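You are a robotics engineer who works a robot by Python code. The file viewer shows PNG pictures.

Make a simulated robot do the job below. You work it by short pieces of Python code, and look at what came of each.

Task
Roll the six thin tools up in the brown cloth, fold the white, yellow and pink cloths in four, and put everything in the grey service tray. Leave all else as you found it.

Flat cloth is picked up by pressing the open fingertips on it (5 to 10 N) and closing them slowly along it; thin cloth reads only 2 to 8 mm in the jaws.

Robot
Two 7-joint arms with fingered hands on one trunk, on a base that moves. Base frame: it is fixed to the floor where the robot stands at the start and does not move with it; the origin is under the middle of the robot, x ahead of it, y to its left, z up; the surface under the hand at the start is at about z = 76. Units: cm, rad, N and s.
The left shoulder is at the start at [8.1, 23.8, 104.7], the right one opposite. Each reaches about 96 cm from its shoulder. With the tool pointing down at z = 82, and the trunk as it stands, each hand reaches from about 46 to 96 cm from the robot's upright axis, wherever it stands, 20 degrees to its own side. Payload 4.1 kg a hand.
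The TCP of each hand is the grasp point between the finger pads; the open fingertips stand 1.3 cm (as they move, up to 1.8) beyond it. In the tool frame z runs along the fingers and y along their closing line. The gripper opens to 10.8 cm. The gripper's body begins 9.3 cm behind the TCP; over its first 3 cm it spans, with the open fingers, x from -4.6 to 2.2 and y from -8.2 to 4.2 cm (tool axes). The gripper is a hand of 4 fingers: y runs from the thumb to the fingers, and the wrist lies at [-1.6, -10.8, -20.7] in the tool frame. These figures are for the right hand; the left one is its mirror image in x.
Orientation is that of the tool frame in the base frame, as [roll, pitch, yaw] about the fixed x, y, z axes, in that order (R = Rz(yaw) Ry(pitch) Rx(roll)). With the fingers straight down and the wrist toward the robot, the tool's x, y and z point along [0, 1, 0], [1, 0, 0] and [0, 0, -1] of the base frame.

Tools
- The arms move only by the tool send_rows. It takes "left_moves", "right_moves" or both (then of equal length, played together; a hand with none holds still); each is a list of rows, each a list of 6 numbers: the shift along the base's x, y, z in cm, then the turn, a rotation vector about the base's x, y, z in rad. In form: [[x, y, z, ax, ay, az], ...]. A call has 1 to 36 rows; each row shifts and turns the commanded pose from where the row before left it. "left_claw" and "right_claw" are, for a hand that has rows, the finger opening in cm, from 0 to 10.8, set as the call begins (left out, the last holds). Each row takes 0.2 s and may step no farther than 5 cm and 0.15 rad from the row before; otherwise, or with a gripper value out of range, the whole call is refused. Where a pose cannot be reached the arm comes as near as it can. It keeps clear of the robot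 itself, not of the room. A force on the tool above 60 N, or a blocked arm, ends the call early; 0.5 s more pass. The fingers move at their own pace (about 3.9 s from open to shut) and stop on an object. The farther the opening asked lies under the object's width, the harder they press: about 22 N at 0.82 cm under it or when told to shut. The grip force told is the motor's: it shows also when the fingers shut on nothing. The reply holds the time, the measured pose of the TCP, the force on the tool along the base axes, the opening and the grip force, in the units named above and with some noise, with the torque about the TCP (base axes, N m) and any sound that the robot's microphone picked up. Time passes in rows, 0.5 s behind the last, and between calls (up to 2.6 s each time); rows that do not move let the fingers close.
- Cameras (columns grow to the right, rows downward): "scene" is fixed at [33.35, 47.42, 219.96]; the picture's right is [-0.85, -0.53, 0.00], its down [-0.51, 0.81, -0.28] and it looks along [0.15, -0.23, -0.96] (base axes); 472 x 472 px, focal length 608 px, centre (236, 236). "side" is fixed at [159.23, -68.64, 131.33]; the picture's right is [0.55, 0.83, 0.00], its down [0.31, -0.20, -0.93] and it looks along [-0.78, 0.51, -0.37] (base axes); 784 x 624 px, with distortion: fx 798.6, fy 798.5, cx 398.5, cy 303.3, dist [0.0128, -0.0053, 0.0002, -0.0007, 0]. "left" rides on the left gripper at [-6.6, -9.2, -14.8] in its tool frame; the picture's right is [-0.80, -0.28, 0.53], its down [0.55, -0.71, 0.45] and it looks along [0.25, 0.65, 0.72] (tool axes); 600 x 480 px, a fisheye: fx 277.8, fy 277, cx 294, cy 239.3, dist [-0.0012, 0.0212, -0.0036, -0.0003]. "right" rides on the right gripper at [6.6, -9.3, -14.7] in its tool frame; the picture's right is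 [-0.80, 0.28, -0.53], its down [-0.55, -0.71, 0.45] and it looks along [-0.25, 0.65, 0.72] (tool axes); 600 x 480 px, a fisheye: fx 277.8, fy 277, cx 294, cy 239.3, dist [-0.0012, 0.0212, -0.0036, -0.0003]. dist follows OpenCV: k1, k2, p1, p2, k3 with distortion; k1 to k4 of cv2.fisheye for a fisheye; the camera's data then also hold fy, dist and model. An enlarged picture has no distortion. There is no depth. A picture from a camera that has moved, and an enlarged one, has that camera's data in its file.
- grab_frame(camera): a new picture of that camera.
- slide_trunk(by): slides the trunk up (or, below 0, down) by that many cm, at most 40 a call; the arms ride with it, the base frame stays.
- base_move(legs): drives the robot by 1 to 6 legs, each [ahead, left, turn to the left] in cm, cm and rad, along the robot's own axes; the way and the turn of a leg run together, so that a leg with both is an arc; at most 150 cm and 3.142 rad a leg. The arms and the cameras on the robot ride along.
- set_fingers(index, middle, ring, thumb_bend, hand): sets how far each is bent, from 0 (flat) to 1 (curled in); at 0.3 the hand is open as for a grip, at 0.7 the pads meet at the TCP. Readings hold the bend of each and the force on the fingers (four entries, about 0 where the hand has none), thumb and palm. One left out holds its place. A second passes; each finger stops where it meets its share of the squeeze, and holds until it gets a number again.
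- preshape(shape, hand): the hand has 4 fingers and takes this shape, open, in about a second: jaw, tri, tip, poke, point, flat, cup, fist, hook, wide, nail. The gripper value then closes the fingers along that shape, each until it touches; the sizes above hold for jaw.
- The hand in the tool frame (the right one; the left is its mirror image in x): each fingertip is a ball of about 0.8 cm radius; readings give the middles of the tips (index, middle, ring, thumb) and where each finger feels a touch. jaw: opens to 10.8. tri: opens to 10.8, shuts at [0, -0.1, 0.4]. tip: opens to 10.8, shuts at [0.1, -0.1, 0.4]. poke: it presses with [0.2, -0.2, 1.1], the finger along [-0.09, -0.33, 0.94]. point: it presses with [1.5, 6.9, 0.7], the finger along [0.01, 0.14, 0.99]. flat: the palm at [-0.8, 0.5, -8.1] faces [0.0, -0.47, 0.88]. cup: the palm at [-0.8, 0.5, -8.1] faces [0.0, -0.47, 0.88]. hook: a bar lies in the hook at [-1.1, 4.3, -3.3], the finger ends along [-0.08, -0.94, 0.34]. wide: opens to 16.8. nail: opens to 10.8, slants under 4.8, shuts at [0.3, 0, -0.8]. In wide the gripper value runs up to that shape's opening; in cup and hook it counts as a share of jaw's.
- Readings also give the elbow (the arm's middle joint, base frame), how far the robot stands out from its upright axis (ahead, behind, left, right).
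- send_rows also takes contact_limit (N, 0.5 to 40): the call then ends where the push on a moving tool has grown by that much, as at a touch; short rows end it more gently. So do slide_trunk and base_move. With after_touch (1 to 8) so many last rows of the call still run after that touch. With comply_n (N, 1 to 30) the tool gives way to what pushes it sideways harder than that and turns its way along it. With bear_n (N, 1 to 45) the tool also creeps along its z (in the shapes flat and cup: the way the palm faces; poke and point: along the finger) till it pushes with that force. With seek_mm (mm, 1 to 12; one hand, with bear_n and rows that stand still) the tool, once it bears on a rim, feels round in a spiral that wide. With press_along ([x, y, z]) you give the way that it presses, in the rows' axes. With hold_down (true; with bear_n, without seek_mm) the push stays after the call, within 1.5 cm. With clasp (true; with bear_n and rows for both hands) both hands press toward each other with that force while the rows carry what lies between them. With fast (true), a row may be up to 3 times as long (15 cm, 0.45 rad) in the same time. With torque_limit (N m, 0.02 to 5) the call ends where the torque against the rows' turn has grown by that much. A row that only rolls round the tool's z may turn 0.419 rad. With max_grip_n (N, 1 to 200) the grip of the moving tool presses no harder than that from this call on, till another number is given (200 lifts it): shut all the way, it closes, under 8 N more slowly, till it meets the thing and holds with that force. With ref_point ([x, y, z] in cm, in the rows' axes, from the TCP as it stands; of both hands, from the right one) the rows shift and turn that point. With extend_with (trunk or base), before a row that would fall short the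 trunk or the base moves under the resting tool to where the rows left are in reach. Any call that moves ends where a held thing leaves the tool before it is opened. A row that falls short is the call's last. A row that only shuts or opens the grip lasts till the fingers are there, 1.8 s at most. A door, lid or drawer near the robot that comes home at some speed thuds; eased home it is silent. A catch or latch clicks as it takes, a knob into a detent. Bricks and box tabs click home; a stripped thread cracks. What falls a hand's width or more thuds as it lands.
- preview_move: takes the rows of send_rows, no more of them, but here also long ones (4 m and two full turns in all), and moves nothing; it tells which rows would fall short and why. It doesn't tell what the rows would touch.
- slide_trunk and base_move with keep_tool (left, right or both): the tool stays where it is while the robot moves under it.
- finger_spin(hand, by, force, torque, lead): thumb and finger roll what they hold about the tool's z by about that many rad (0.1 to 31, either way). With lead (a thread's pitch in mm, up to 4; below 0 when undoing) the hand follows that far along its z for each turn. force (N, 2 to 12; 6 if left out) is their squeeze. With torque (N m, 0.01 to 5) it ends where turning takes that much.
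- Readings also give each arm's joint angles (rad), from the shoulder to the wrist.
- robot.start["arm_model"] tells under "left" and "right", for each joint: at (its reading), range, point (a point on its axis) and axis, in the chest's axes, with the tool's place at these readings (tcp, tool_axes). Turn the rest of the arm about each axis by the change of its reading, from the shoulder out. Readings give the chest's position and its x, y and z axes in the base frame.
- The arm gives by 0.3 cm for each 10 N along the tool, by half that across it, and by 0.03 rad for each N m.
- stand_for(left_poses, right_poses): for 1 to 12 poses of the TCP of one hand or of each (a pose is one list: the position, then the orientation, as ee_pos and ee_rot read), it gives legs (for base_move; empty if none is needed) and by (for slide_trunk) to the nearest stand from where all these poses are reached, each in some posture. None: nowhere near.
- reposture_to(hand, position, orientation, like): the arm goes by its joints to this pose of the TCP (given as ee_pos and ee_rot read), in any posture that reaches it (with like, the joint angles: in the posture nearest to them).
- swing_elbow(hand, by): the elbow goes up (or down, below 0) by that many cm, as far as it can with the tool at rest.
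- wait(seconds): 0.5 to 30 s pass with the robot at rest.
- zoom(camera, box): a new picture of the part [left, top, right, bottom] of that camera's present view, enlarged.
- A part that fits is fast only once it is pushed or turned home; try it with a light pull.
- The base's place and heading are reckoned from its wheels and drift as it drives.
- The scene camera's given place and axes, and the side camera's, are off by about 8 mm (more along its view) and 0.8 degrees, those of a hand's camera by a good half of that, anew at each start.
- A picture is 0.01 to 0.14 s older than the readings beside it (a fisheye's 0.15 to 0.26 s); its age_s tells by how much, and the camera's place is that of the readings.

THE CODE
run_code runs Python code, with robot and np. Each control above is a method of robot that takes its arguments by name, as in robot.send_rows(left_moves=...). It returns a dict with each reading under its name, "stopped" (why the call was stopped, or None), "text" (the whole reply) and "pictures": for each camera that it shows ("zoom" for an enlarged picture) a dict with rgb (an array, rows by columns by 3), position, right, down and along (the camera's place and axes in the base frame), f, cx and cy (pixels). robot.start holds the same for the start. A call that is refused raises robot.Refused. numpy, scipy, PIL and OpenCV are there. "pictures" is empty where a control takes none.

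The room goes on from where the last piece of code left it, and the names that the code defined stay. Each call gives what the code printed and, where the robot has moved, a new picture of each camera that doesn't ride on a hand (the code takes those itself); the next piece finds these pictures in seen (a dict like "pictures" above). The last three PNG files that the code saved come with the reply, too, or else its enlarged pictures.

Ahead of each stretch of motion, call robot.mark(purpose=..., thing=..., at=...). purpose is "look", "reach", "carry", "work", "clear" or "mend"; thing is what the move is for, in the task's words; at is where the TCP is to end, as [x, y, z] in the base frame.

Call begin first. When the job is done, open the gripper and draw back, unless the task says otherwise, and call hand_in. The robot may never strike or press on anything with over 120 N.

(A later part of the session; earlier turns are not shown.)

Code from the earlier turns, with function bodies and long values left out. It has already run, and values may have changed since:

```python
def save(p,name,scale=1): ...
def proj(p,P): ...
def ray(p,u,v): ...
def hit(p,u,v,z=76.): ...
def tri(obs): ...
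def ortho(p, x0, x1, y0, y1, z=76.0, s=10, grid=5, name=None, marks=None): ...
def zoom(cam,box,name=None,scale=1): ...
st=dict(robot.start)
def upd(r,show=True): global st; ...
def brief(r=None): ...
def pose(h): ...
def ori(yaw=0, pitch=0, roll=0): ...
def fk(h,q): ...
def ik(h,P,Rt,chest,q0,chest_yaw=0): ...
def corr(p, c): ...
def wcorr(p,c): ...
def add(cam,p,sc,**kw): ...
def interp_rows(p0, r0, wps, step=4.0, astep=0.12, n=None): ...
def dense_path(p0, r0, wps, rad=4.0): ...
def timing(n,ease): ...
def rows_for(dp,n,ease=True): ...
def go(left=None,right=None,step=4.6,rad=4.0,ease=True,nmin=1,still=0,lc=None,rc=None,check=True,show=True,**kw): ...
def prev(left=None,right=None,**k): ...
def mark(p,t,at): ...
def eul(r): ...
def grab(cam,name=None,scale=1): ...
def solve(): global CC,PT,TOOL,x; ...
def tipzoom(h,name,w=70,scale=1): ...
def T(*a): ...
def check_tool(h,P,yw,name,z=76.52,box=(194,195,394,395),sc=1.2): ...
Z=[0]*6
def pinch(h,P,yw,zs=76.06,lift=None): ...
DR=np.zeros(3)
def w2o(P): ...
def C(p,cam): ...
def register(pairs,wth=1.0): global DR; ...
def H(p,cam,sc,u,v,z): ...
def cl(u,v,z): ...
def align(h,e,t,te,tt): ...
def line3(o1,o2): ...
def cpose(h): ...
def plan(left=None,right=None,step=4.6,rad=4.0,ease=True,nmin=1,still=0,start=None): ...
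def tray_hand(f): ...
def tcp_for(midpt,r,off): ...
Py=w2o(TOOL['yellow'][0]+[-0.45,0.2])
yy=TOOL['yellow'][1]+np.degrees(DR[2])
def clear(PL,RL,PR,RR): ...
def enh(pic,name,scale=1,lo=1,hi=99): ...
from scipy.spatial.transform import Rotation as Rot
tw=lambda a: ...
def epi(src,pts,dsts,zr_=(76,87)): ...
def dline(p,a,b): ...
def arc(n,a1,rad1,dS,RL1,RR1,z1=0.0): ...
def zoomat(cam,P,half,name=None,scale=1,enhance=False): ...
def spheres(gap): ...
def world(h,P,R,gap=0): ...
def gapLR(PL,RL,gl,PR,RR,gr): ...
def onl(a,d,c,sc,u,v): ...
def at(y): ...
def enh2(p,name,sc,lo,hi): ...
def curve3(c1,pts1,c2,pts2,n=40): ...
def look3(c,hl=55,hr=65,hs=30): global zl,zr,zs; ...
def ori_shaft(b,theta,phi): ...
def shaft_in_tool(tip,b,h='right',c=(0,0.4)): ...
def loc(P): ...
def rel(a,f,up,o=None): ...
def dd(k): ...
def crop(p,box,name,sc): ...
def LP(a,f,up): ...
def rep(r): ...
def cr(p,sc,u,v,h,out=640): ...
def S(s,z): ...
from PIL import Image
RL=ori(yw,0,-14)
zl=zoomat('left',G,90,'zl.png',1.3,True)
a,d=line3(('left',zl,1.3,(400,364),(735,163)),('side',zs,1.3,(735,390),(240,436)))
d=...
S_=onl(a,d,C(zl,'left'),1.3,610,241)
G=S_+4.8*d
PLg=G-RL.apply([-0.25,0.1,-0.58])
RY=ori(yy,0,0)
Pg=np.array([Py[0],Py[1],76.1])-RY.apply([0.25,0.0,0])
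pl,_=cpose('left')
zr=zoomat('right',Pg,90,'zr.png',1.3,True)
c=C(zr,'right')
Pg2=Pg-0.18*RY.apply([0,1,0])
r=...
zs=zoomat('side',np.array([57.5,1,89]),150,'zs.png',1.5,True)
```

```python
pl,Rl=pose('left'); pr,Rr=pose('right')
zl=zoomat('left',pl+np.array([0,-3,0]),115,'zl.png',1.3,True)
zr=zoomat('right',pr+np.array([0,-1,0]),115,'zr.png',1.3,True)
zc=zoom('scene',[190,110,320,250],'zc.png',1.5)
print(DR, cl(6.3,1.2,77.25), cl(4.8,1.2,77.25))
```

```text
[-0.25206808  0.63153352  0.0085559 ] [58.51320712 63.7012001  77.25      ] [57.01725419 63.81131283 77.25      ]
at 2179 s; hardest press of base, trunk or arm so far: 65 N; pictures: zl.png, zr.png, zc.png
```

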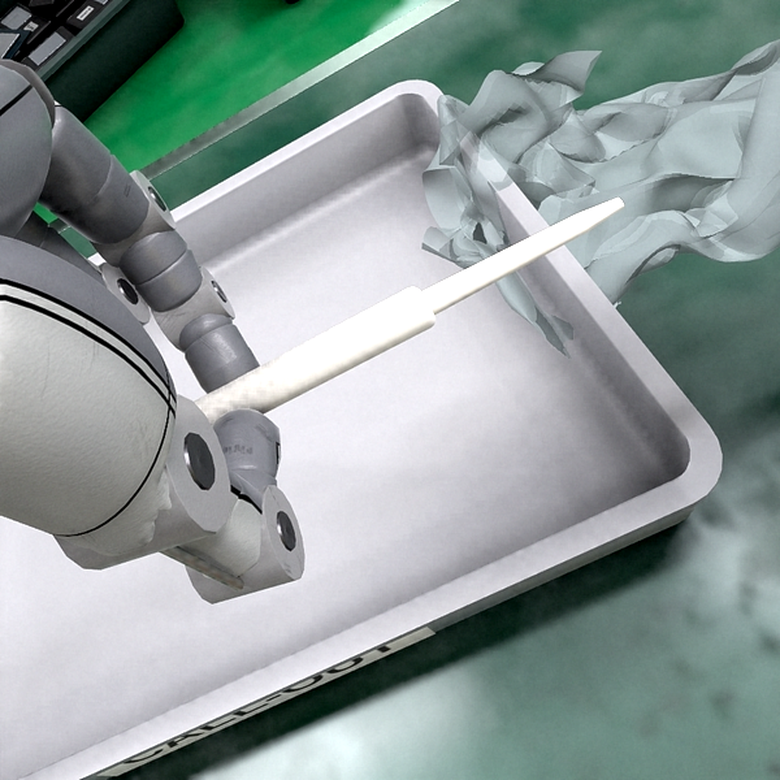

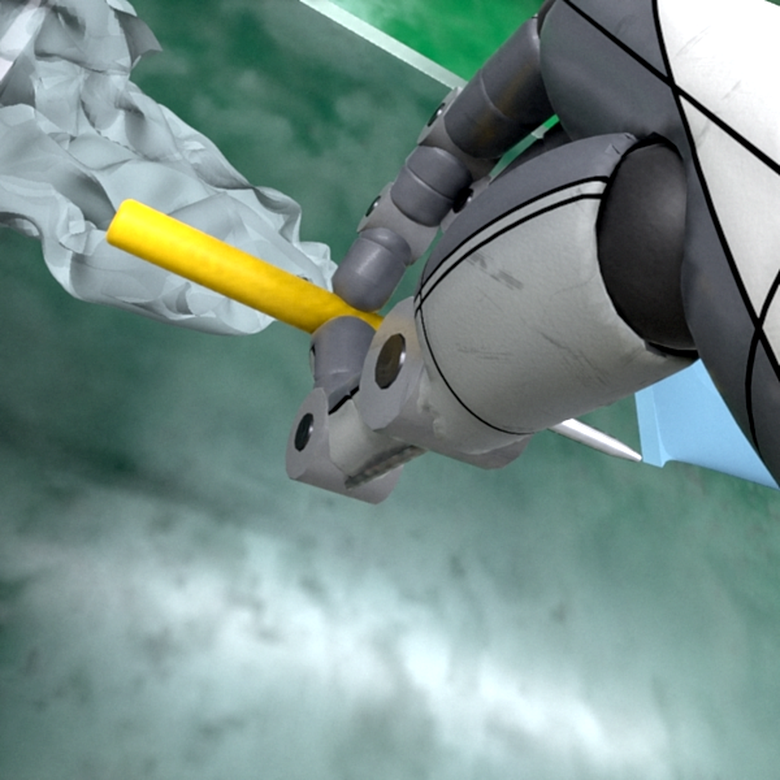

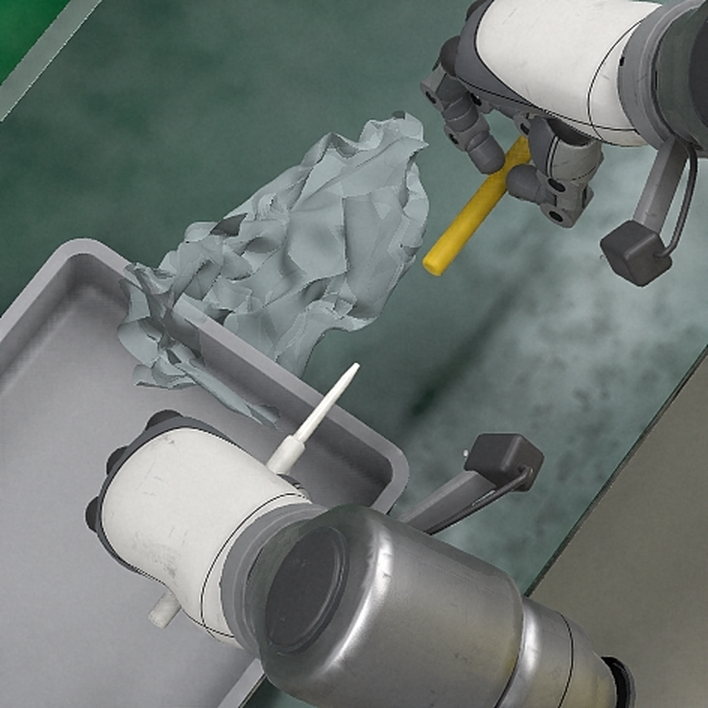

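```python
St,res=T(('left',zl,1.3,622,203),('side',zs,1.5,612,431),('scene',zc,1.5,358,364)); print('s tip',St,res)
Se,res=T(('side',zs,1.5,853,396),('scene',zc,1.5,156,621)); print('s end',Se,res,np.linalg.norm(Se-St))
Ss,res=T(('left',zl,1.3,427,306),('side',zs,1.5,690,418)); print('s sh',Ss,res)
Ye,res=T(('right',zr,1.3,116,220),('side',zs,1.5,509,489),('scene',zc,1.5,430,270)); print('y end',Ye,res)
Yt,res=T(('right',zr,1.3,641,458),('side',zs,1.5,230,530)); print('y tip',Yt,res,np.linalg.norm(Ye-Yt))
HOLD={'left':(Rl.inv().apply(Se-pl),Rl.inv().apply(St-pl)),'right':(Rr.inv().apply(Ye-pr),Rr.inv().apply(Yt-pr))}
print(HOLD)
print(st.keys() if hasattr(st,'keys') else st)
mark('carry','silver and yellow tools',[58,63.5,77.3])
r=robot.base_move(legs=[[-0.3,60.0,-0.05]]); upd(r,True)
print(r['robot x, y, heading'] if 'robot x, y, heading' in r else [k for k in r])
zl=grab('left','zl.png',1.5); zr=grab('right','zr.png',1.5)
```

```text
s tip [57.2   2.56 91.03] [0.11 0.07 0.12]
s end [58.1  17.59 90.68] [0.02 0.02] 15.060989343333326
s sh [57.56  7.1  91.03] [0.04 0.04]
y end [57.31 -3.85 89.04] [0.15 0.04 0.13]
y tip [ 56.27 -18.86  89.48] [0.05 0.05] 15.052418410341907
{'left': (array([ 5.31867171, -0.24485162, -1.46396003]), array([-9.62700701, -0.17813332,  0.39497421])), 'right': (array([ 6.12301375, -0.71274654,  0.28843551]), array([-8.78066844,  0.83552661, -1.14627967]))}
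dict_keys(['stopped', 'text', 't', 'left_ee_pos', 'left_ee_rot', 'left_wrist_force', 'left_torque', 'left_finger_gap', 'left_grasp_force', 'left_shape', 'left_bend', 'left_finger forces', 'left_fingertips', 'left_joint angles', 'left_elbow', 'right_ee_pos', 'right_ee_rot', 'right_wrist_force', 'right_torque', 'right_finger_gap', 'right_grasp_force', 'right_shape', 'right_bend', 'right_finger forces', 'right_fingertips', 'right_joint angles', 'right_elbow', 'trunk travel left (down, up)', 'robot x, y, heading', 'stands out', 'chest position', 'chest axes', 'pictures', 'arm_model', "left joints allow a turn about the tool's z of", "right joints allow a turn about the tool's z of", 'left_mean force', 'right_mean force', 'right_touch', 'left_touch', 'stopped in row 5 (right hand)', 'left_still pressing with', 'stopped in row 13 (right hand)', 'stopped in row 8 (left hand)', 'stopped in row 4 (left hand)', 'the right forearm leant on something, up to 66 N', 'hardest press of base, trunk or arm so far', 'stops so far', 'stopped in row 10 (right hand)', 'stopped in row 32 (left hand)', 'right_still pressing with', 'stopped in row 14 (left hand)', 'stopped in row 6 (right hand)', 'stopped in row 7 (left hand)', 'stopped in row 6 (left hand)', 'stopped in row 8 (right hand)', 'right hand out of reach, approached as far as the arm can', 'stopped in row 1 (right hand)', 'stopped in row 5 (left hand)', 'stopped in row 1 (left hand)'])
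t=2182.6 stopped=None
 L p=[58.89, 69.12, 90.01] r=[-3.138, 0.147, 1.449] F=[0.4, 0.4, 0.3] gap=0.49 g=8.4 elb=[37.5, 105.5, 99.6]
 R p=[56.58, 47.09, 88.9] r=[-3.136, -0.066, 1.34] F=[1.8, -1.1, -0.4] gap=0.4 g=7.8 elb=[44.6, 18.2, 128.5]
[3.47, 60.31, -0.043]
at 2183 s; hardest press of base, trunk or arm so far: 65 N; pictures: scene, side, zl.png, zr.png
```

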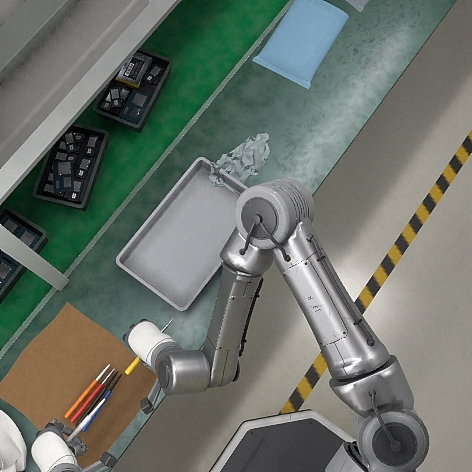

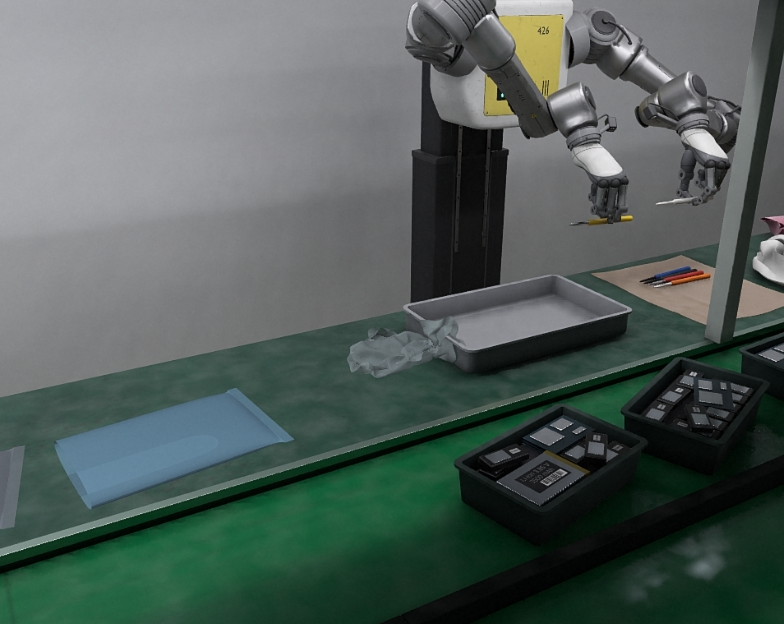

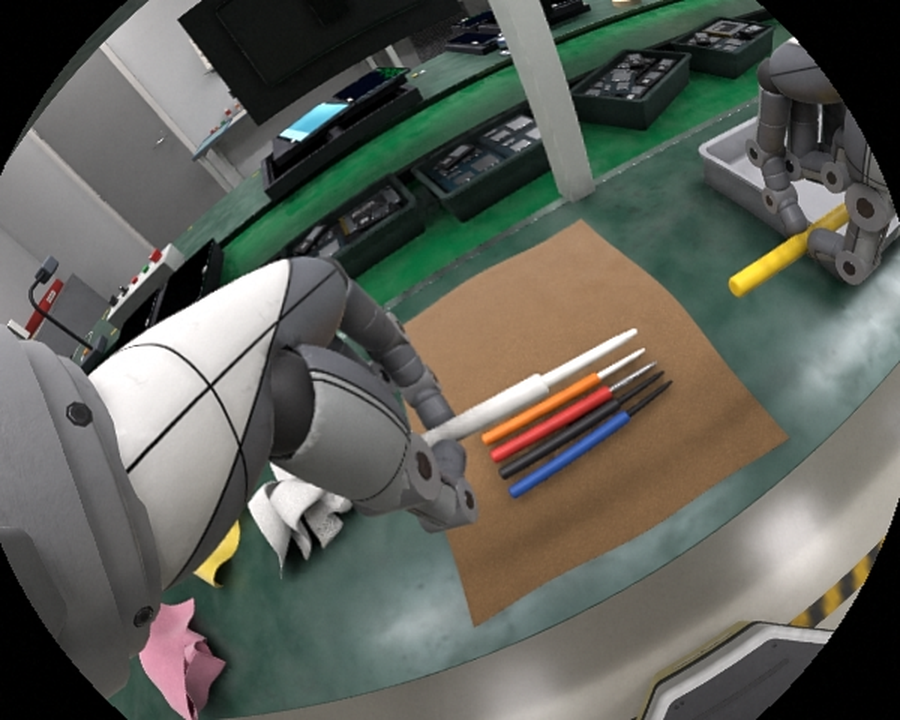

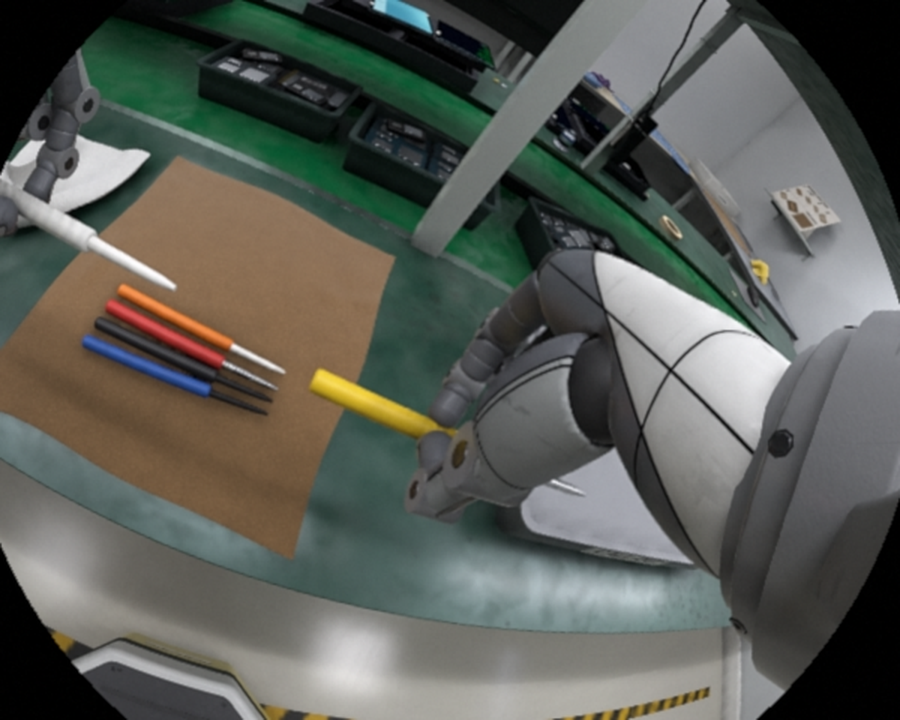

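```python
pts={'NR':((789,438),(294,559),76.1),'FR':((581,220),(394,256),76.1),'blue_end':((511,492),(84,342),76.6),'blue_tip':((672,381),(268,413),76.5),'or_end':((484,439),(120,290),76.6),'or_tip':((645,350),(285,373),76.5)}
M={}
for k,(a_,b_,z_) in pts.items():
    P_,res=T(('left',zl,1.5,*a_),('right',zr,1.5,*b_)); M[k]=P_
    print(k,P_,res,H(zl,'left',1.5,*a_,z_).round(2),H(zr,'right',1.5,*b_,z_).round(2))
NL=H(zl,'left',1.5,473,627,76.1); FL=H(zr,'right',1.5,178,156,76.1); print('NL',NL,'FL',FL)
print([w2o(np.array(p)) for p in ([51.0,49.6,76.1],[52.95,75.2,76.1],[81.0,47.1,76.1])])
```

```text
NR [51.04 50.21 76.45] [0.04 0.04] [51.03 50.03 76.1 ] [51.11 50.15 76.1 ]
FR [80.18 48.3  77.12] [0.04 0.04] [81.21 47.7  76.1 ] [81.41 48.05 76.1 ]
blue_end [60.12 69.1  76.99] [0.14 0.14] [60.41 69.14 76.6 ] [60.13 69.3  76.6 ]
blue_tip [60.17 54.41 77.07] [0.02 0.02] [60.36 54.19 76.5 ] [60.42 54.4  76.5 ]
or_end [65.13 68.86 77.08] [0.12 0.12] [65.53 68.91 76.6 ] [65.27 69.09 76.6 ]
or_tip [63.75 54.17 76.86] [0. 0.] [63.93 54.02 76.5 ] [63.95 54.16 76.5 ]
NL [52.8174633  76.36962689 76.1       ] FL [83.16714933 74.15076795 76.1       ]
[array([50.75168365, 50.15454603, 76.1       ]), array([52.482584  , 75.77029283, 76.1       ]), array([80.77197508, 47.9113113 , 76.1       ])]
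at 2183 s; hardest press of base, trunk or arm so far: 65 N; pictures: none, as the robot has not moved
```

```python
register([((51.0,49.6),(51.07,50.1)),((52.95,75.2),(52.8,76.1)),((81,47.1),(81.3,47.9))]); print(DR)
def place_pose(h,te,tt,ztcp):
    e_,t_=HOLD[h]; dt=(e_-t_)/np.linalg.norm(e_-t_)
    dw=np.array([te[0]-tt[0],te[1]-tt[1],0.]); dw/=np.linalg.norm(dw)
    Rn=ori(-np.degrees(np.arctan2(dw[0],dw[1])),0,0)
    v=Rn.apply(dt); ax=np.cross(v,dw); Rf=Rot.from_rotvec(ax/np.linalg.norm(ax)*np.arcsin(np.linalg.norm(ax)))*Rn
    mid=np.array([(te[0]+tt[0])/2,(te[1]+tt[1])/2,0]); P_=mid-Rf.apply((e_+t_)/2); zc_=ztcp+Rf.apply((e_+t_)/2)[2]; P_[2]=ztcp
    return P_,Rf,zc_
PS,RS,z1=place_pose('left',(58.85,69.3),(58.95,54.3),76.75); PYl,RYl,z2=place_pose('right',(57.4,69.3),(57.45,54.3),76.85)
print(PS,z1,PYl,z2)
pr,Rr=cpose('right')
PRw=np.array([56.5,43,86.]); print(gapLR(PS,RS,1.8,PRw,RYl,0.5))
mark('carry','silver tool',PS)
r=go(left=[(PS+np.array([0,0.6,3.5]),RS),(PS,RS)],right=[(PRw,RYl)],step=2.8)
zl=zoomat('left',PS+np.array([1,-2,0]),115,'zl.png',1.3,True)
zr=zoomat('right',PS+np.array([1,-2,0]),90,'zr.png',1.3,True)
```

```text
drift [0.12 0.72] 0.38 res [0.17 0.25 0.17]
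[0.12236266 0.72242416 0.00671131]
[59.10707668 63.87219355 76.75      ] 77.54623059146107 [57.49818748 63.16314548 76.85      ] 77.15000498432055
(9.7, 15, 15)
t=2184.4 stopped=None
 L p=[59.08, 63.83, 76.93] r=[3.14, 0.126, 1.571] F=[0.8, 0.5, 4.1] gap=0.54 g=8.8 elb=[35.2, 99.1, 92.3]
 R p=[56.48, 42.91, 86.06] r=[-3.136, -0.094, 1.467] F=[1.5, -1.4, -1.0] gap=0.37 g=8.2 elb=[41.5, 13.0, 126.3]
at 2184 s; hardest press of base, trunk or arm so far: 65 N; pictures: scene, side, zl.png, zr.png
```

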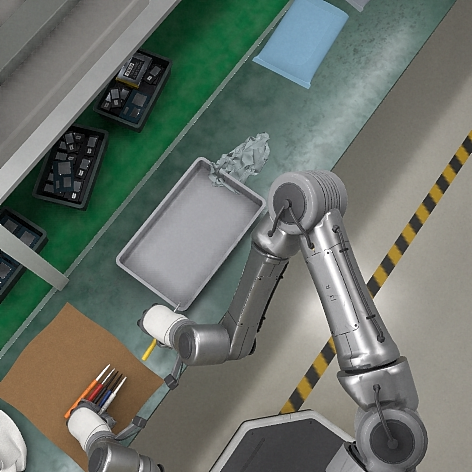

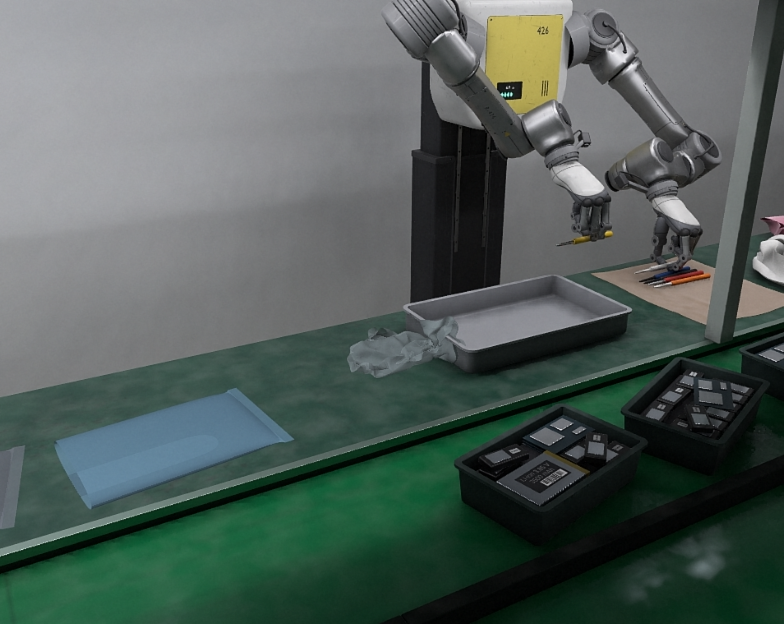

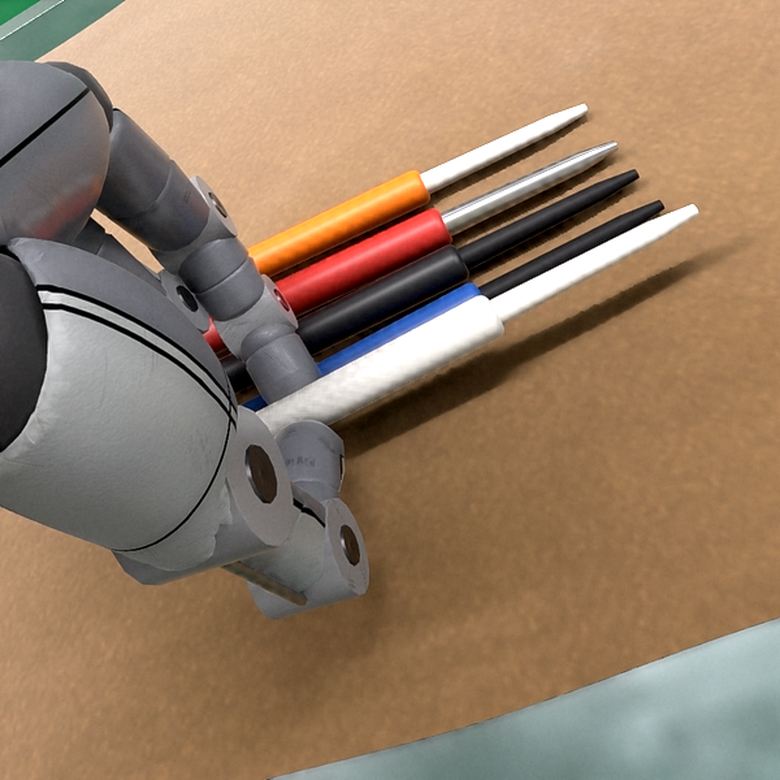

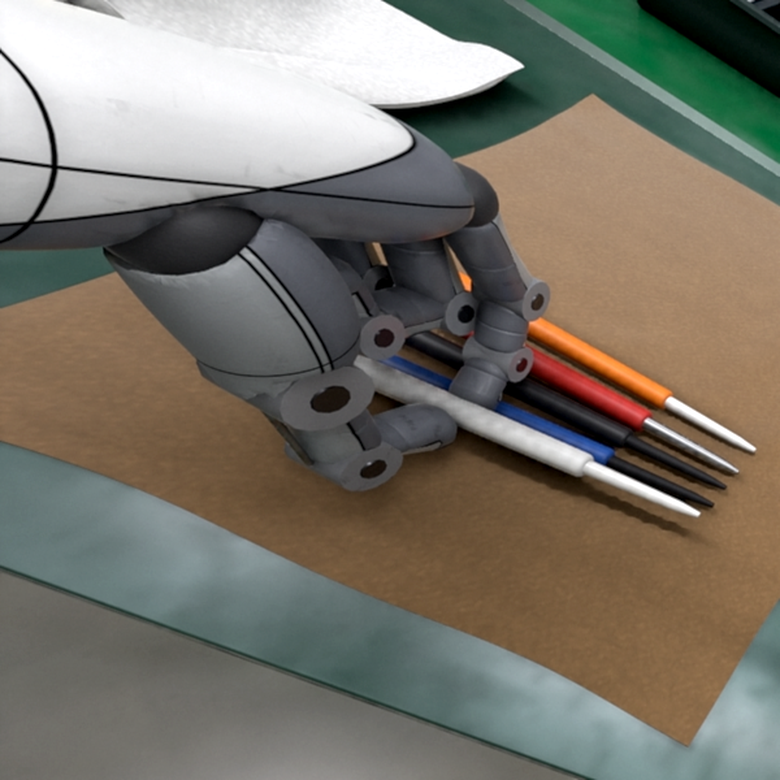

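```python
mark('clear','silver tool',[56,80,86])
r=robot.send_rows(left_moves=[[-0.15,0,0.35,0,0,0]]); upd(r,False)
r=robot.send_rows(left_moves=[Z]*3,left_claw=1.9); upd(r,False)
pl,_=cpose('left')
r=go(left=[(pl+np.array([0,0,2.5]),None),(np.array([56,80,86.]),None)],right=[(PRw+np.array([0,1,0]),RYl),(PYl+np.array([0,-3,4.5]),RYl)],step=3.6)
zl=zoomat('left',PS+np.array([1,-2,0]),100,'zl.png',1.3,True)
zr=zoomat('right',PS+np.array([1,0,0]),115,'zr.png',1.3,True)
```

```text
t=2189.9 stopped=None
 L p=[56.0, 80.06, 85.95] r=[-3.14, 0.126, 1.571] F=[0.1, 0.2, 0.4] gap=1.81 g=0.1 elb=[28.6, 113.6, 101.2]
 R p=[57.51, 60.28, 81.27] r=[-3.138, -0.096, 1.476] F=[0.9, -2.7, -0.5] gap=0.37 g=8.0 elb=[49.4, 29.0, 120.2]
at 2190 s; hardest press of base, trunk or arm so far: 65 N; pictures: scene, side, zl.png, zr.png
```

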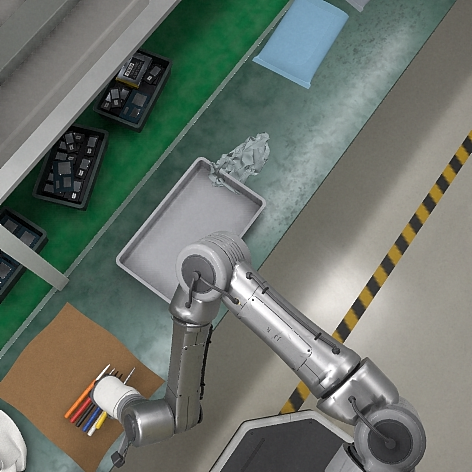

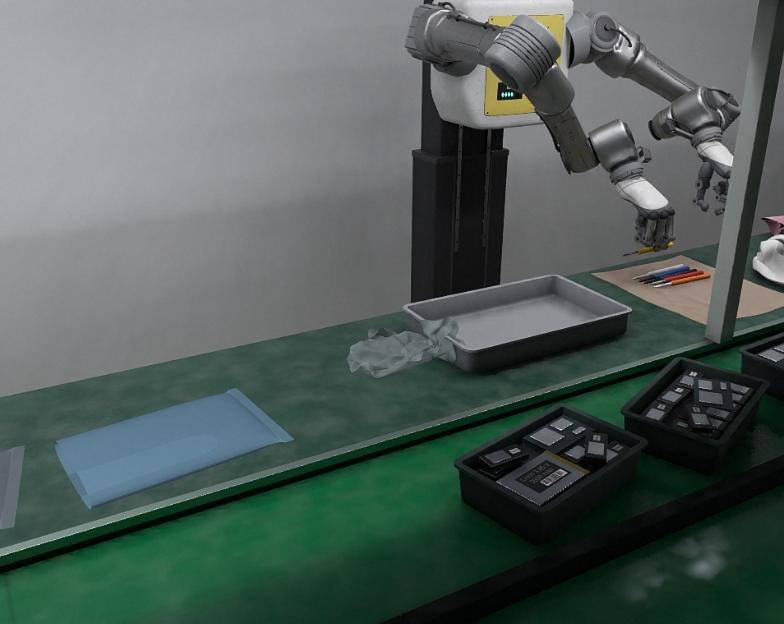

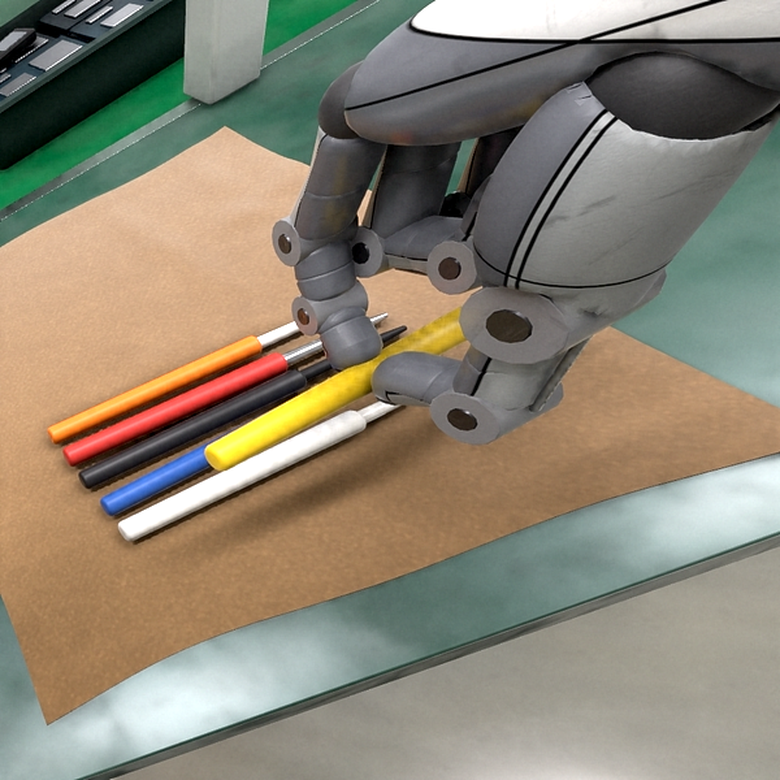

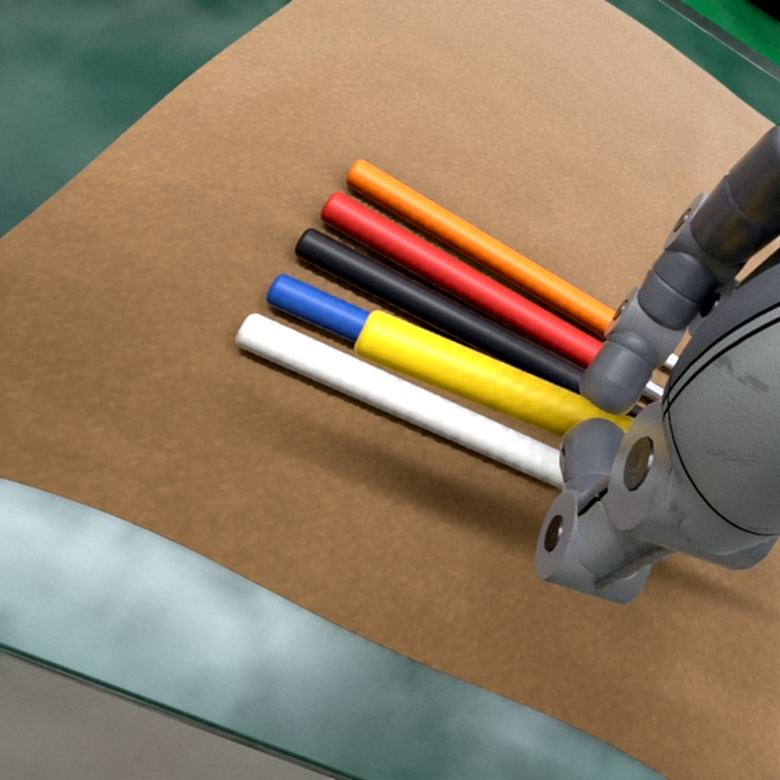

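```python
for k,(uu,vv) in {'orange':(352,175),'red':(327,208),'black':(301,244),'blue':(272,290),'silver':(241,332)}.items(): print(k,H(zr,'right',1.3,uu,vv,76.65).round(2))
PYl,RYl,z2=place_pose('right',(66.7,69.1),(65.45,54.1),77.25); print(PYl,z2)
mark('carry','yellow tool',PYl)
r=go(right=[(PYl+np.array([-1.0,-0.3,2.6]),RYl),(PYl,RYl)],step=2.4)
r=robot.send_rows(right_moves=[Z]*3,right_claw=1.9); upd(r,False)
pr,_=cpose('right')
mark('clear','yellow tool',[56,53,84])
r=go(right=[(pr+np.array([0,0,2.5]),None),(np.array([57,52,85.]),ori(-4,0,4))],step=3.2)
zl=zoomat('left',PS+np.array([3,-2,0]),110,'zl.png',1.4,True)
zr=zoomat('right',PS+np.array([3,0,0]),110,'zr.png',1.4,True)
```

```text
orange [65.12 68.98 76.65]
red [63.47 69.09 76.65]
black [61.84 69.16 76.65]
blue [60.01 69.15 76.65]
silver [58.44 69.23 76.65]
[66.26564455 62.95173099 77.25      ] 77.55000498432055
t=2191.6 stopped=None
 L p=[56.03, 80.08, 85.95] r=[3.141, 0.126, 1.571] F=[-0.1, -0.1, 0.1] gap=1.81 g=0.0 elb=[28.8, 113.8, 101.4]
 R p=[66.25, 62.86, 77.32] r=[-3.138, -0.096, 1.386] F=[1.6, -2.0, 0.1] gap=0.37 g=7.7 elb=[49.8, 33.3, 117.1]
t=2195.1 stopped=None
 L p=[56.02, 80.07, 85.95] r=[-3.14, 0.126, 1.571] F=[0.4, 1.0, 0.2] gap=1.81 g=0.0 elb=[28.7, 113.8, 101.5]
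 R p=[56.94, 51.99, 85.06] r=[-3.142, -0.072, 1.494] F=[1.9, -1.7, -0.9] gap=1.8 g=0.1 elb=[46.8, 21.3, 124.5]
at 2195 s; hardest press of base, trunk or arm so far: 65 N; pictures: scene, side, zl.png, zr.png
```

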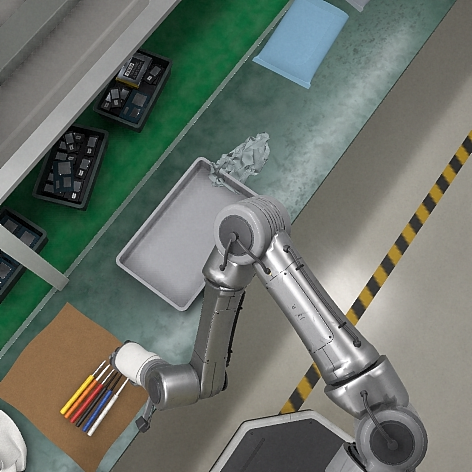

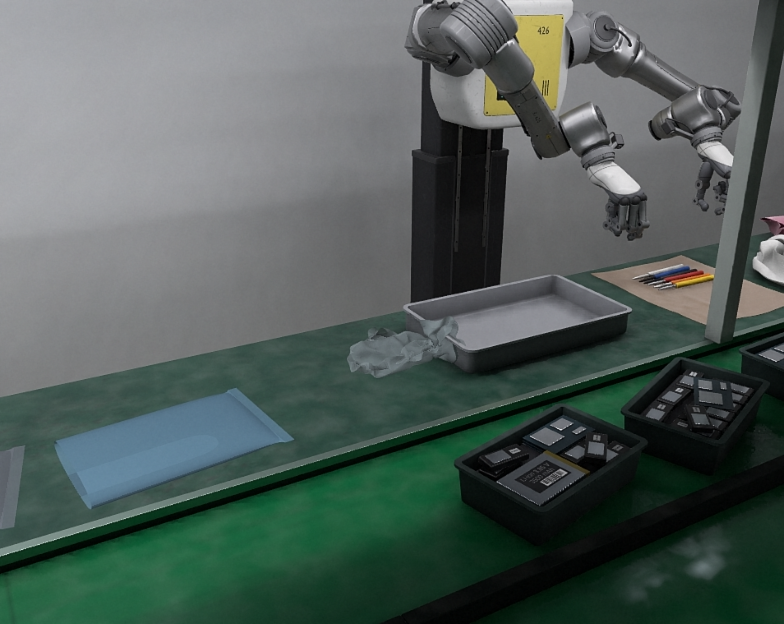

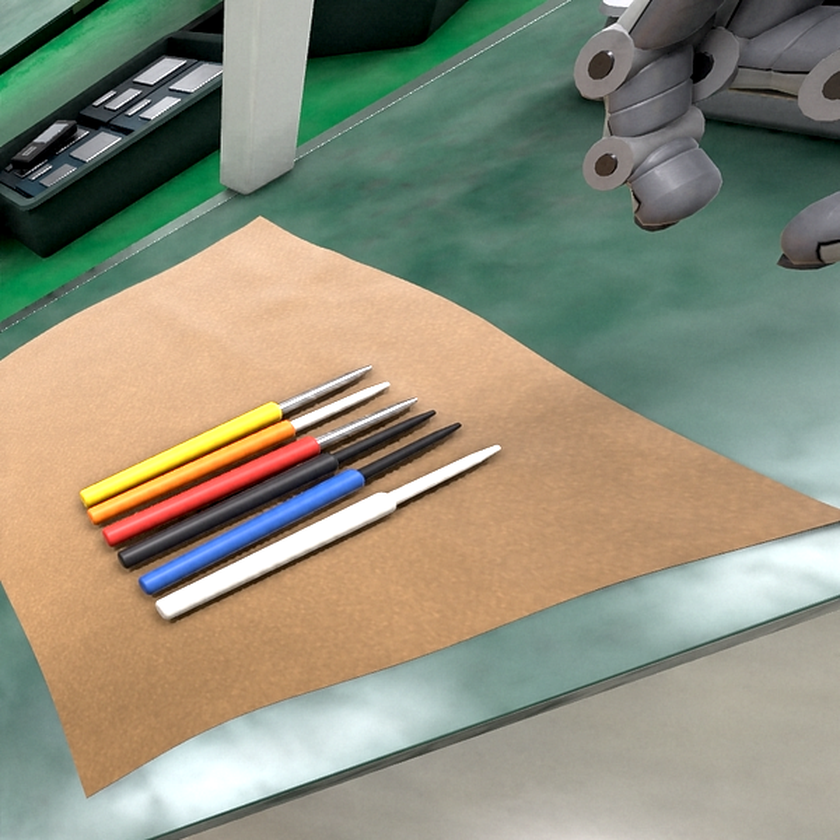

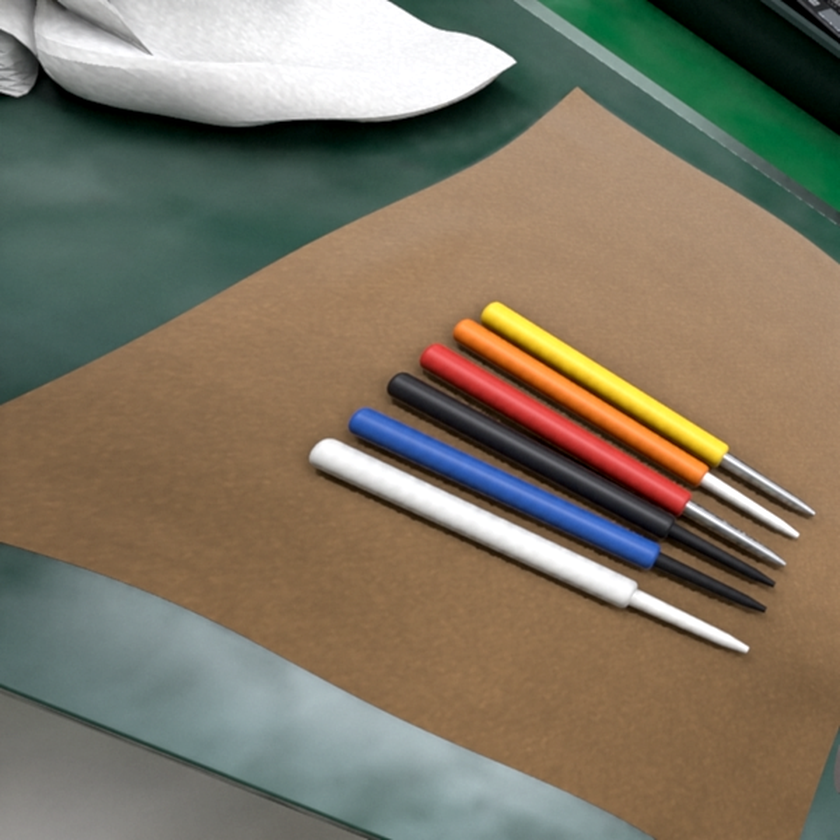

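```python
gl=grab('left','gl.png',1.0); gr=grab('right','gr.png',1.0)
o1=ortho(C(gl,'left'),46,88,44,82,76.2,16,2,'o1.png'); o2=ortho(C(gr,'right'),46,88,44,82,76.2,16,2,'o2.png')
Image.fromarray(np.hstack([np.array(Image.open('o1.png').convert('RGB')),np.array(Image.open('o2.png').convert('RGB'))])).save('o.png')
```

```text
at 2195 s; hardest press of base, trunk or arm so far: 65 N; pictures: o1.png, o2.png, o.png
```

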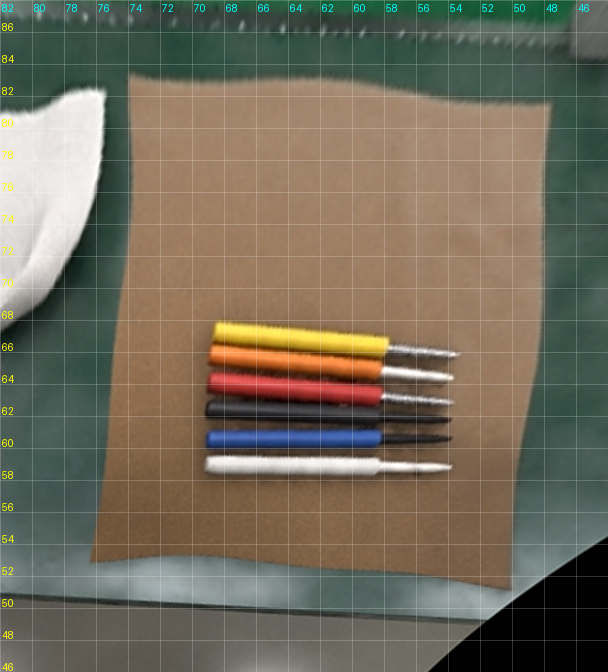

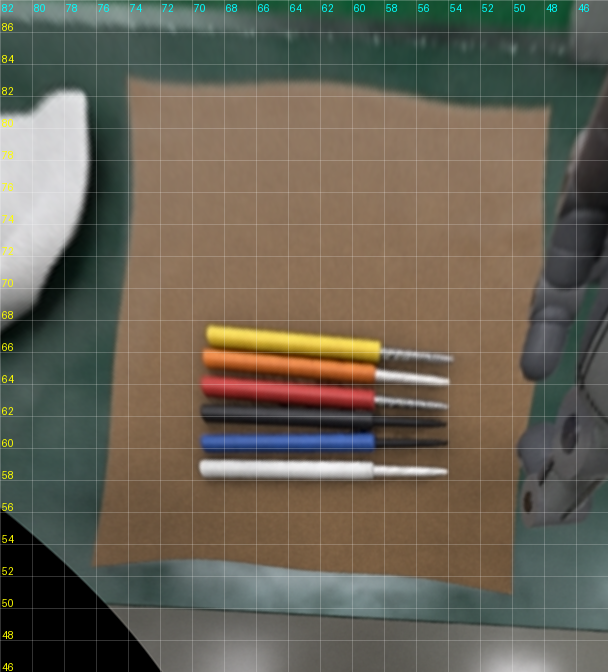

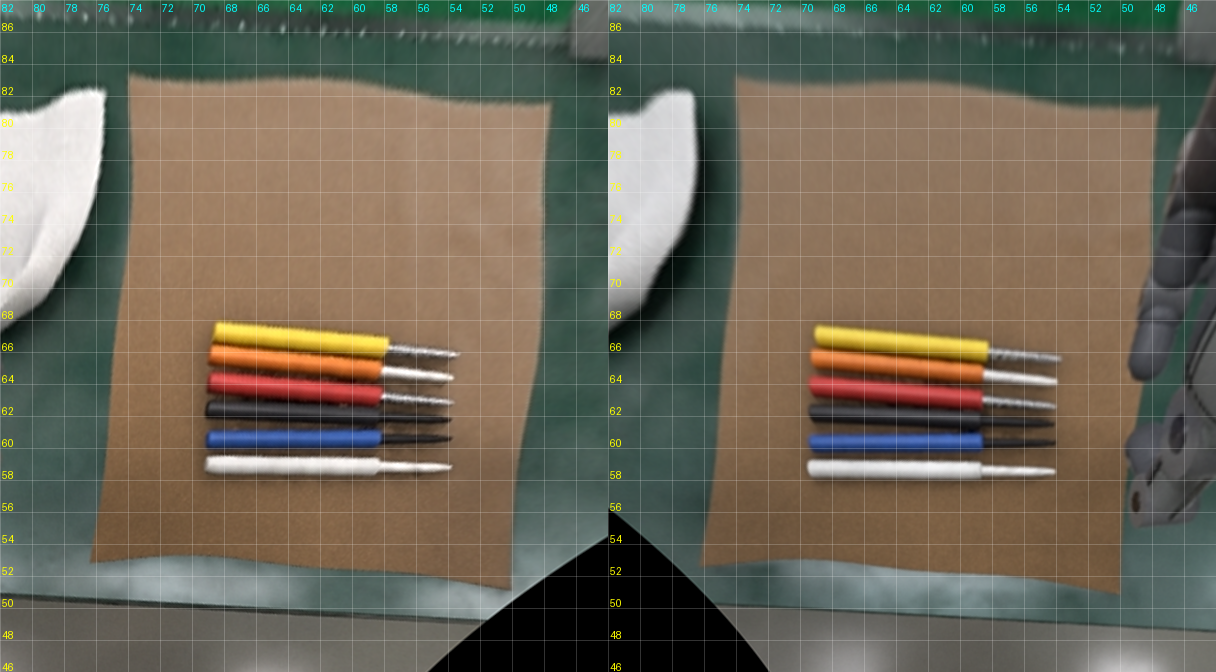

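```python
ux=np.array([np.cos(np.radians(-4.5)),np.sin(np.radians(-4.5)),0]); vx=np.array([-ux[1],ux[0],0])
R4=ori(-4.5,0,0)
GL=np.array([55.8,71.6,78.2]); GR=np.array([54.15,53.2,78.2])
print(gapLR(GL,R4,3.4,GR,R4,3.4))
mark('reach','brown cloth',GR)
r=robot.preshape(shape='jaw',hand='left'); upd(r,False)
r=robot.preshape(shape='jaw',hand='right'); upd(r,False)
r=go(left=[(GL+np.array([0,1,3]),R4),(GL,R4)],right=[(GR+np.array([0,-0.5,3]),R4),(GR,R4)],step=1.1,lc=3.4,rc=3.4,still=2,max_grip_n=200)
print(r['left_fingertips'],r['right_fingertips'])
r=robot.send_rows(left_moves=[Z]*4,right_moves=[Z]*4,bear_n=6); upd(r,True)
print(r['left_fingertips'],r['right_fingertips'],r['left_finger forces'],r['right_finger forces'])
zl=zoomat('left',GR+np.array([1,2,-1]),90,'zl.png',1.3,True)
zr=zoomat('right',GL+np.array([1,-2,-1]),90,'zr.png',1.3,True)
```

```text
(1.3, 15, 15)
t=2200.2 stopped=None
 L p=[55.8, 71.5, 78.22] r=[3.138, -0.005, 1.491] F=[0.5, 0.3, 1.8] gap=3.4 g=0.0 elb=[32.8, 105.3, 94.8]
 R p=[54.14, 53.12, 78.13] r=[3.142, 0.0, 1.494] F=[2.1, -1.0, -0.3] gap=3.42 g=0.0 elb=[48.3, 25.19, 118.9]
[[-0.87, 2.45, 0.37], [0.96, 2.51, 0.34], [2.68, 2.56, 0.0], [0.13, -2.5, 0.26]] [[0.83, 2.35, 0.43], [-1.05, 2.48, 0.44], [-2.79, 2.52, 0.03], [-0.26, -2.47, 0.32]]
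t=2201.4 stopped=None
 L p=[55.78, 71.52, 77.83] r=[3.136, -0.005, 1.491] F=[-0.3, 0.1, 1.8] gap=3.4 g=0.2 elb=[32.6, 105.3, 94.7]
 R p=[54.15, 53.1, 77.3] r=[3.142, 0.0, 1.494] F=[2.1, -1.4, -0.1] gap=3.42 g=0.0 elb=[48.3, 25.2, 118.1]
[[-0.87, 2.45, 0.37], [0.96, 2.51, 0.34], [2.68, 2.56, 0.0], [0.13, -2.5, 0.26]] [[0.83, 2.35, 0.43], [-1.05, 2.48, 0.44], [-2.79, 2.52, 0.03], [-0.26, -2.47, 0.32]] [0.0, 0.1, 0.0, 0.1, 0.0, 0.0] [0.0, 0.0, 0.0, 0.0, 0.0, 0.0]
at 2201 s; hardest press of base, trunk or arm so far: 65 N; pictures: scene, side, zl.png, zr.png
```

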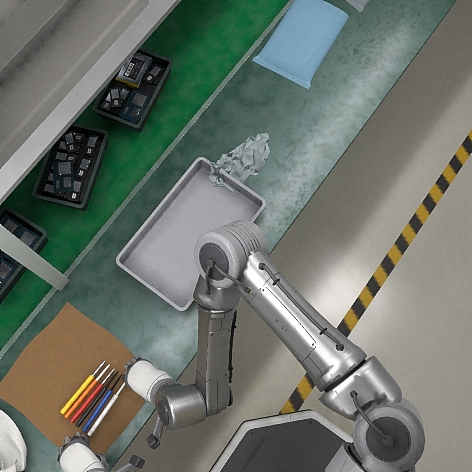

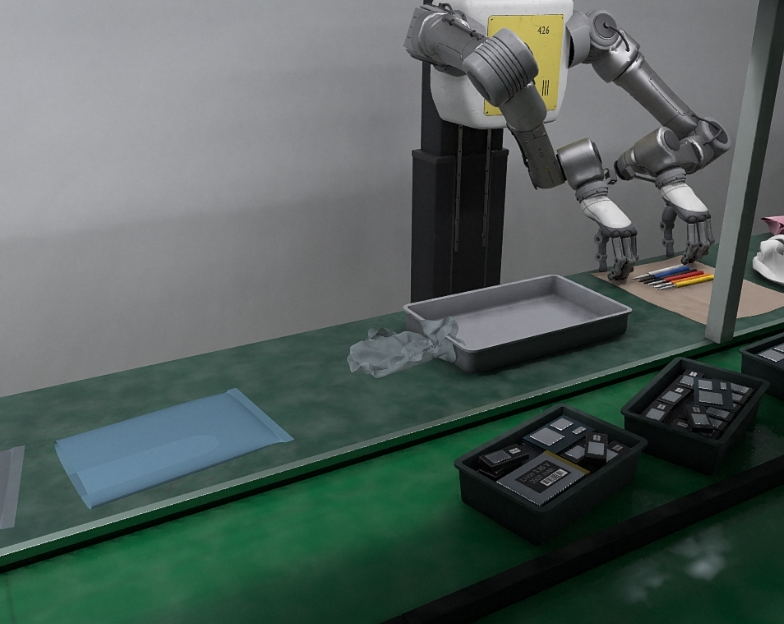

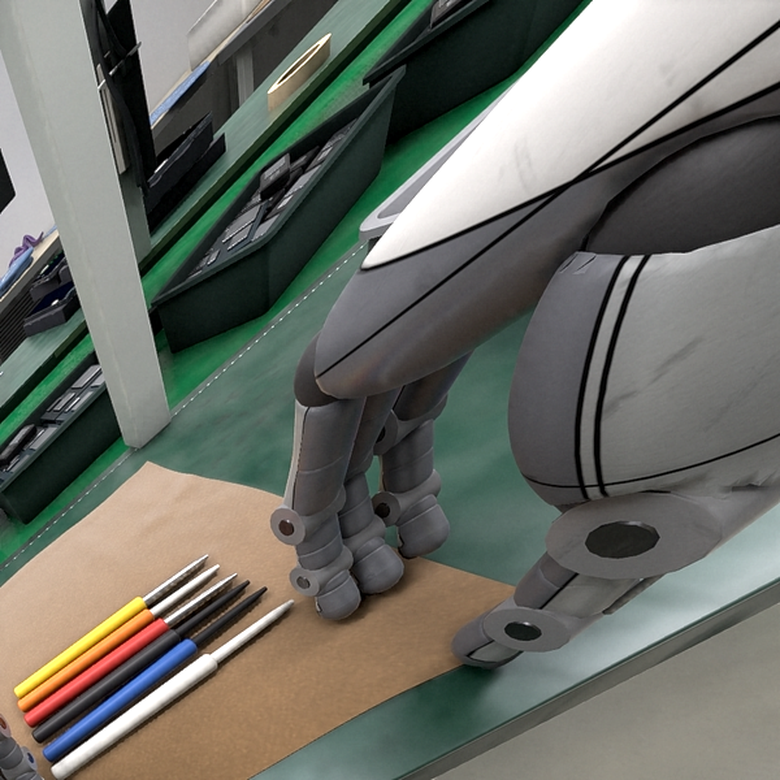

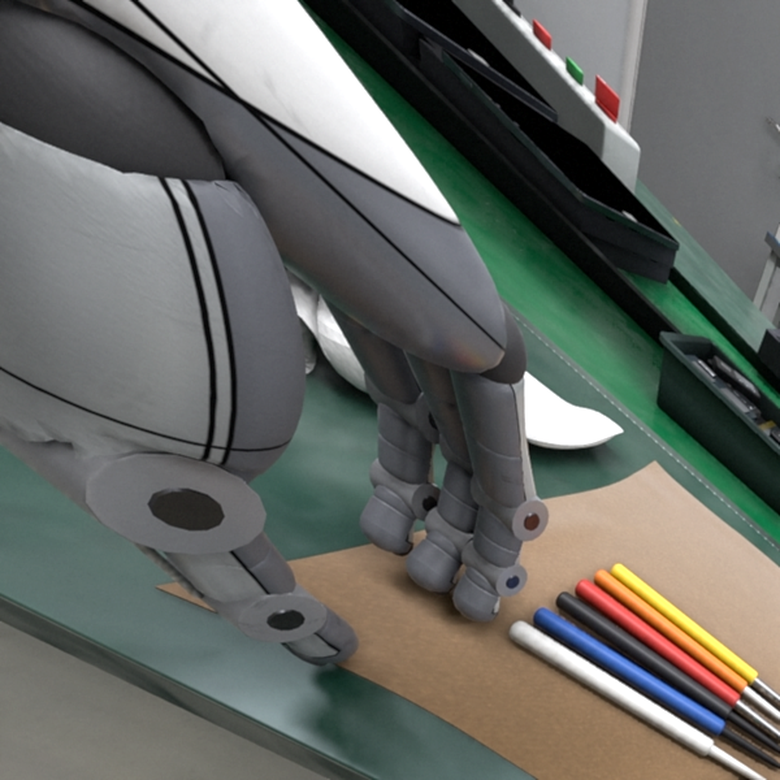

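```python
r=robot.send_rows(left_moves=[[0,0,-0.35,0,0,0],[0,0,-0.3,0,0,0]]+[Z]*4,right_moves=[[0,0,-0.1,0,0,0],[0,0,-0.05,0,0,0]]+[Z]*4,bear_n=7); upd(r,True)
print(r['left_finger forces'],r['right_finger forces'])
mark('work','brown cloth',GR)
r=robot.send_rows(left_moves=[Z]*8,right_moves=[Z]*8,left_claw=0,right_claw=0,bear_n=6); upd(r,True)
print(r['left_fingertips'],r['right_fingertips'],r['left_finger forces'],r['right_finger forces'])
zl=zoomat('left',GR+np.array([1,2,-1]),70,'zl.png',1.3,True)
zr=zoomat('right',GL+np.array([1,-2,-1]),70,'zr.png',1.3,True)
```

```text
t=2203.1 stopped=None
 L p=[55.79, 71.48, 77.35] r=[3.138, -0.005, 1.491] F=[0.4, -0.5, 5.8] gap=3.47 g=0.2 elb=[32.5, 105.2, 94.5]
 R p=[54.17, 53.09, 77.29] r=[-3.14, -0.002, 1.496] F=[1.8, -1.9, 8.0] gap=3.24 g=0.0 elb=[48.3, 25.1, 118.0]
[0.1, 0.0, 0.0, 0.0, 3.1, 0.0] [0.0, 0.0, 0.0, 0.1, 7.0, 0.0]
t=2207.0 stopped=None
 L p=[55.8, 71.58, 77.25] r=[3.133, -0.003, 1.492] F=[-0.5, 1.4, 7.5] gap=0.0 g=21.7 elb=[32.3, 105.3, 94.4]
 R p=[54.15, 53.21, 77.35] r=[3.14, 0.0, 1.496] F=[1.0, -1.9, 5.8] gap=0.0 g=21.9 elb=[48.3, 25.2, 117.9]
[[-0.87, 1.58, 0.31], [1.1, -0.82, -0.02], [2.66, 0.32, 0.1], [-0.4, 0.8, -0.09]] [[0.87, 0.17, 0.43], [-0.96, 0.18, 0.47], [-2.73, 0.0, 0.06], [0.03, -0.65, 0.43]] [0.0, 0.0, 0.0, 0.0, 0.0, 0.0] [0.0, 0.0, 0.0, 0.0, 2.5, 0.0]
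at 2207 s; hardest press of base, trunk or arm so far: 65 N; pictures: scene, side, zl.png, zr.png
```

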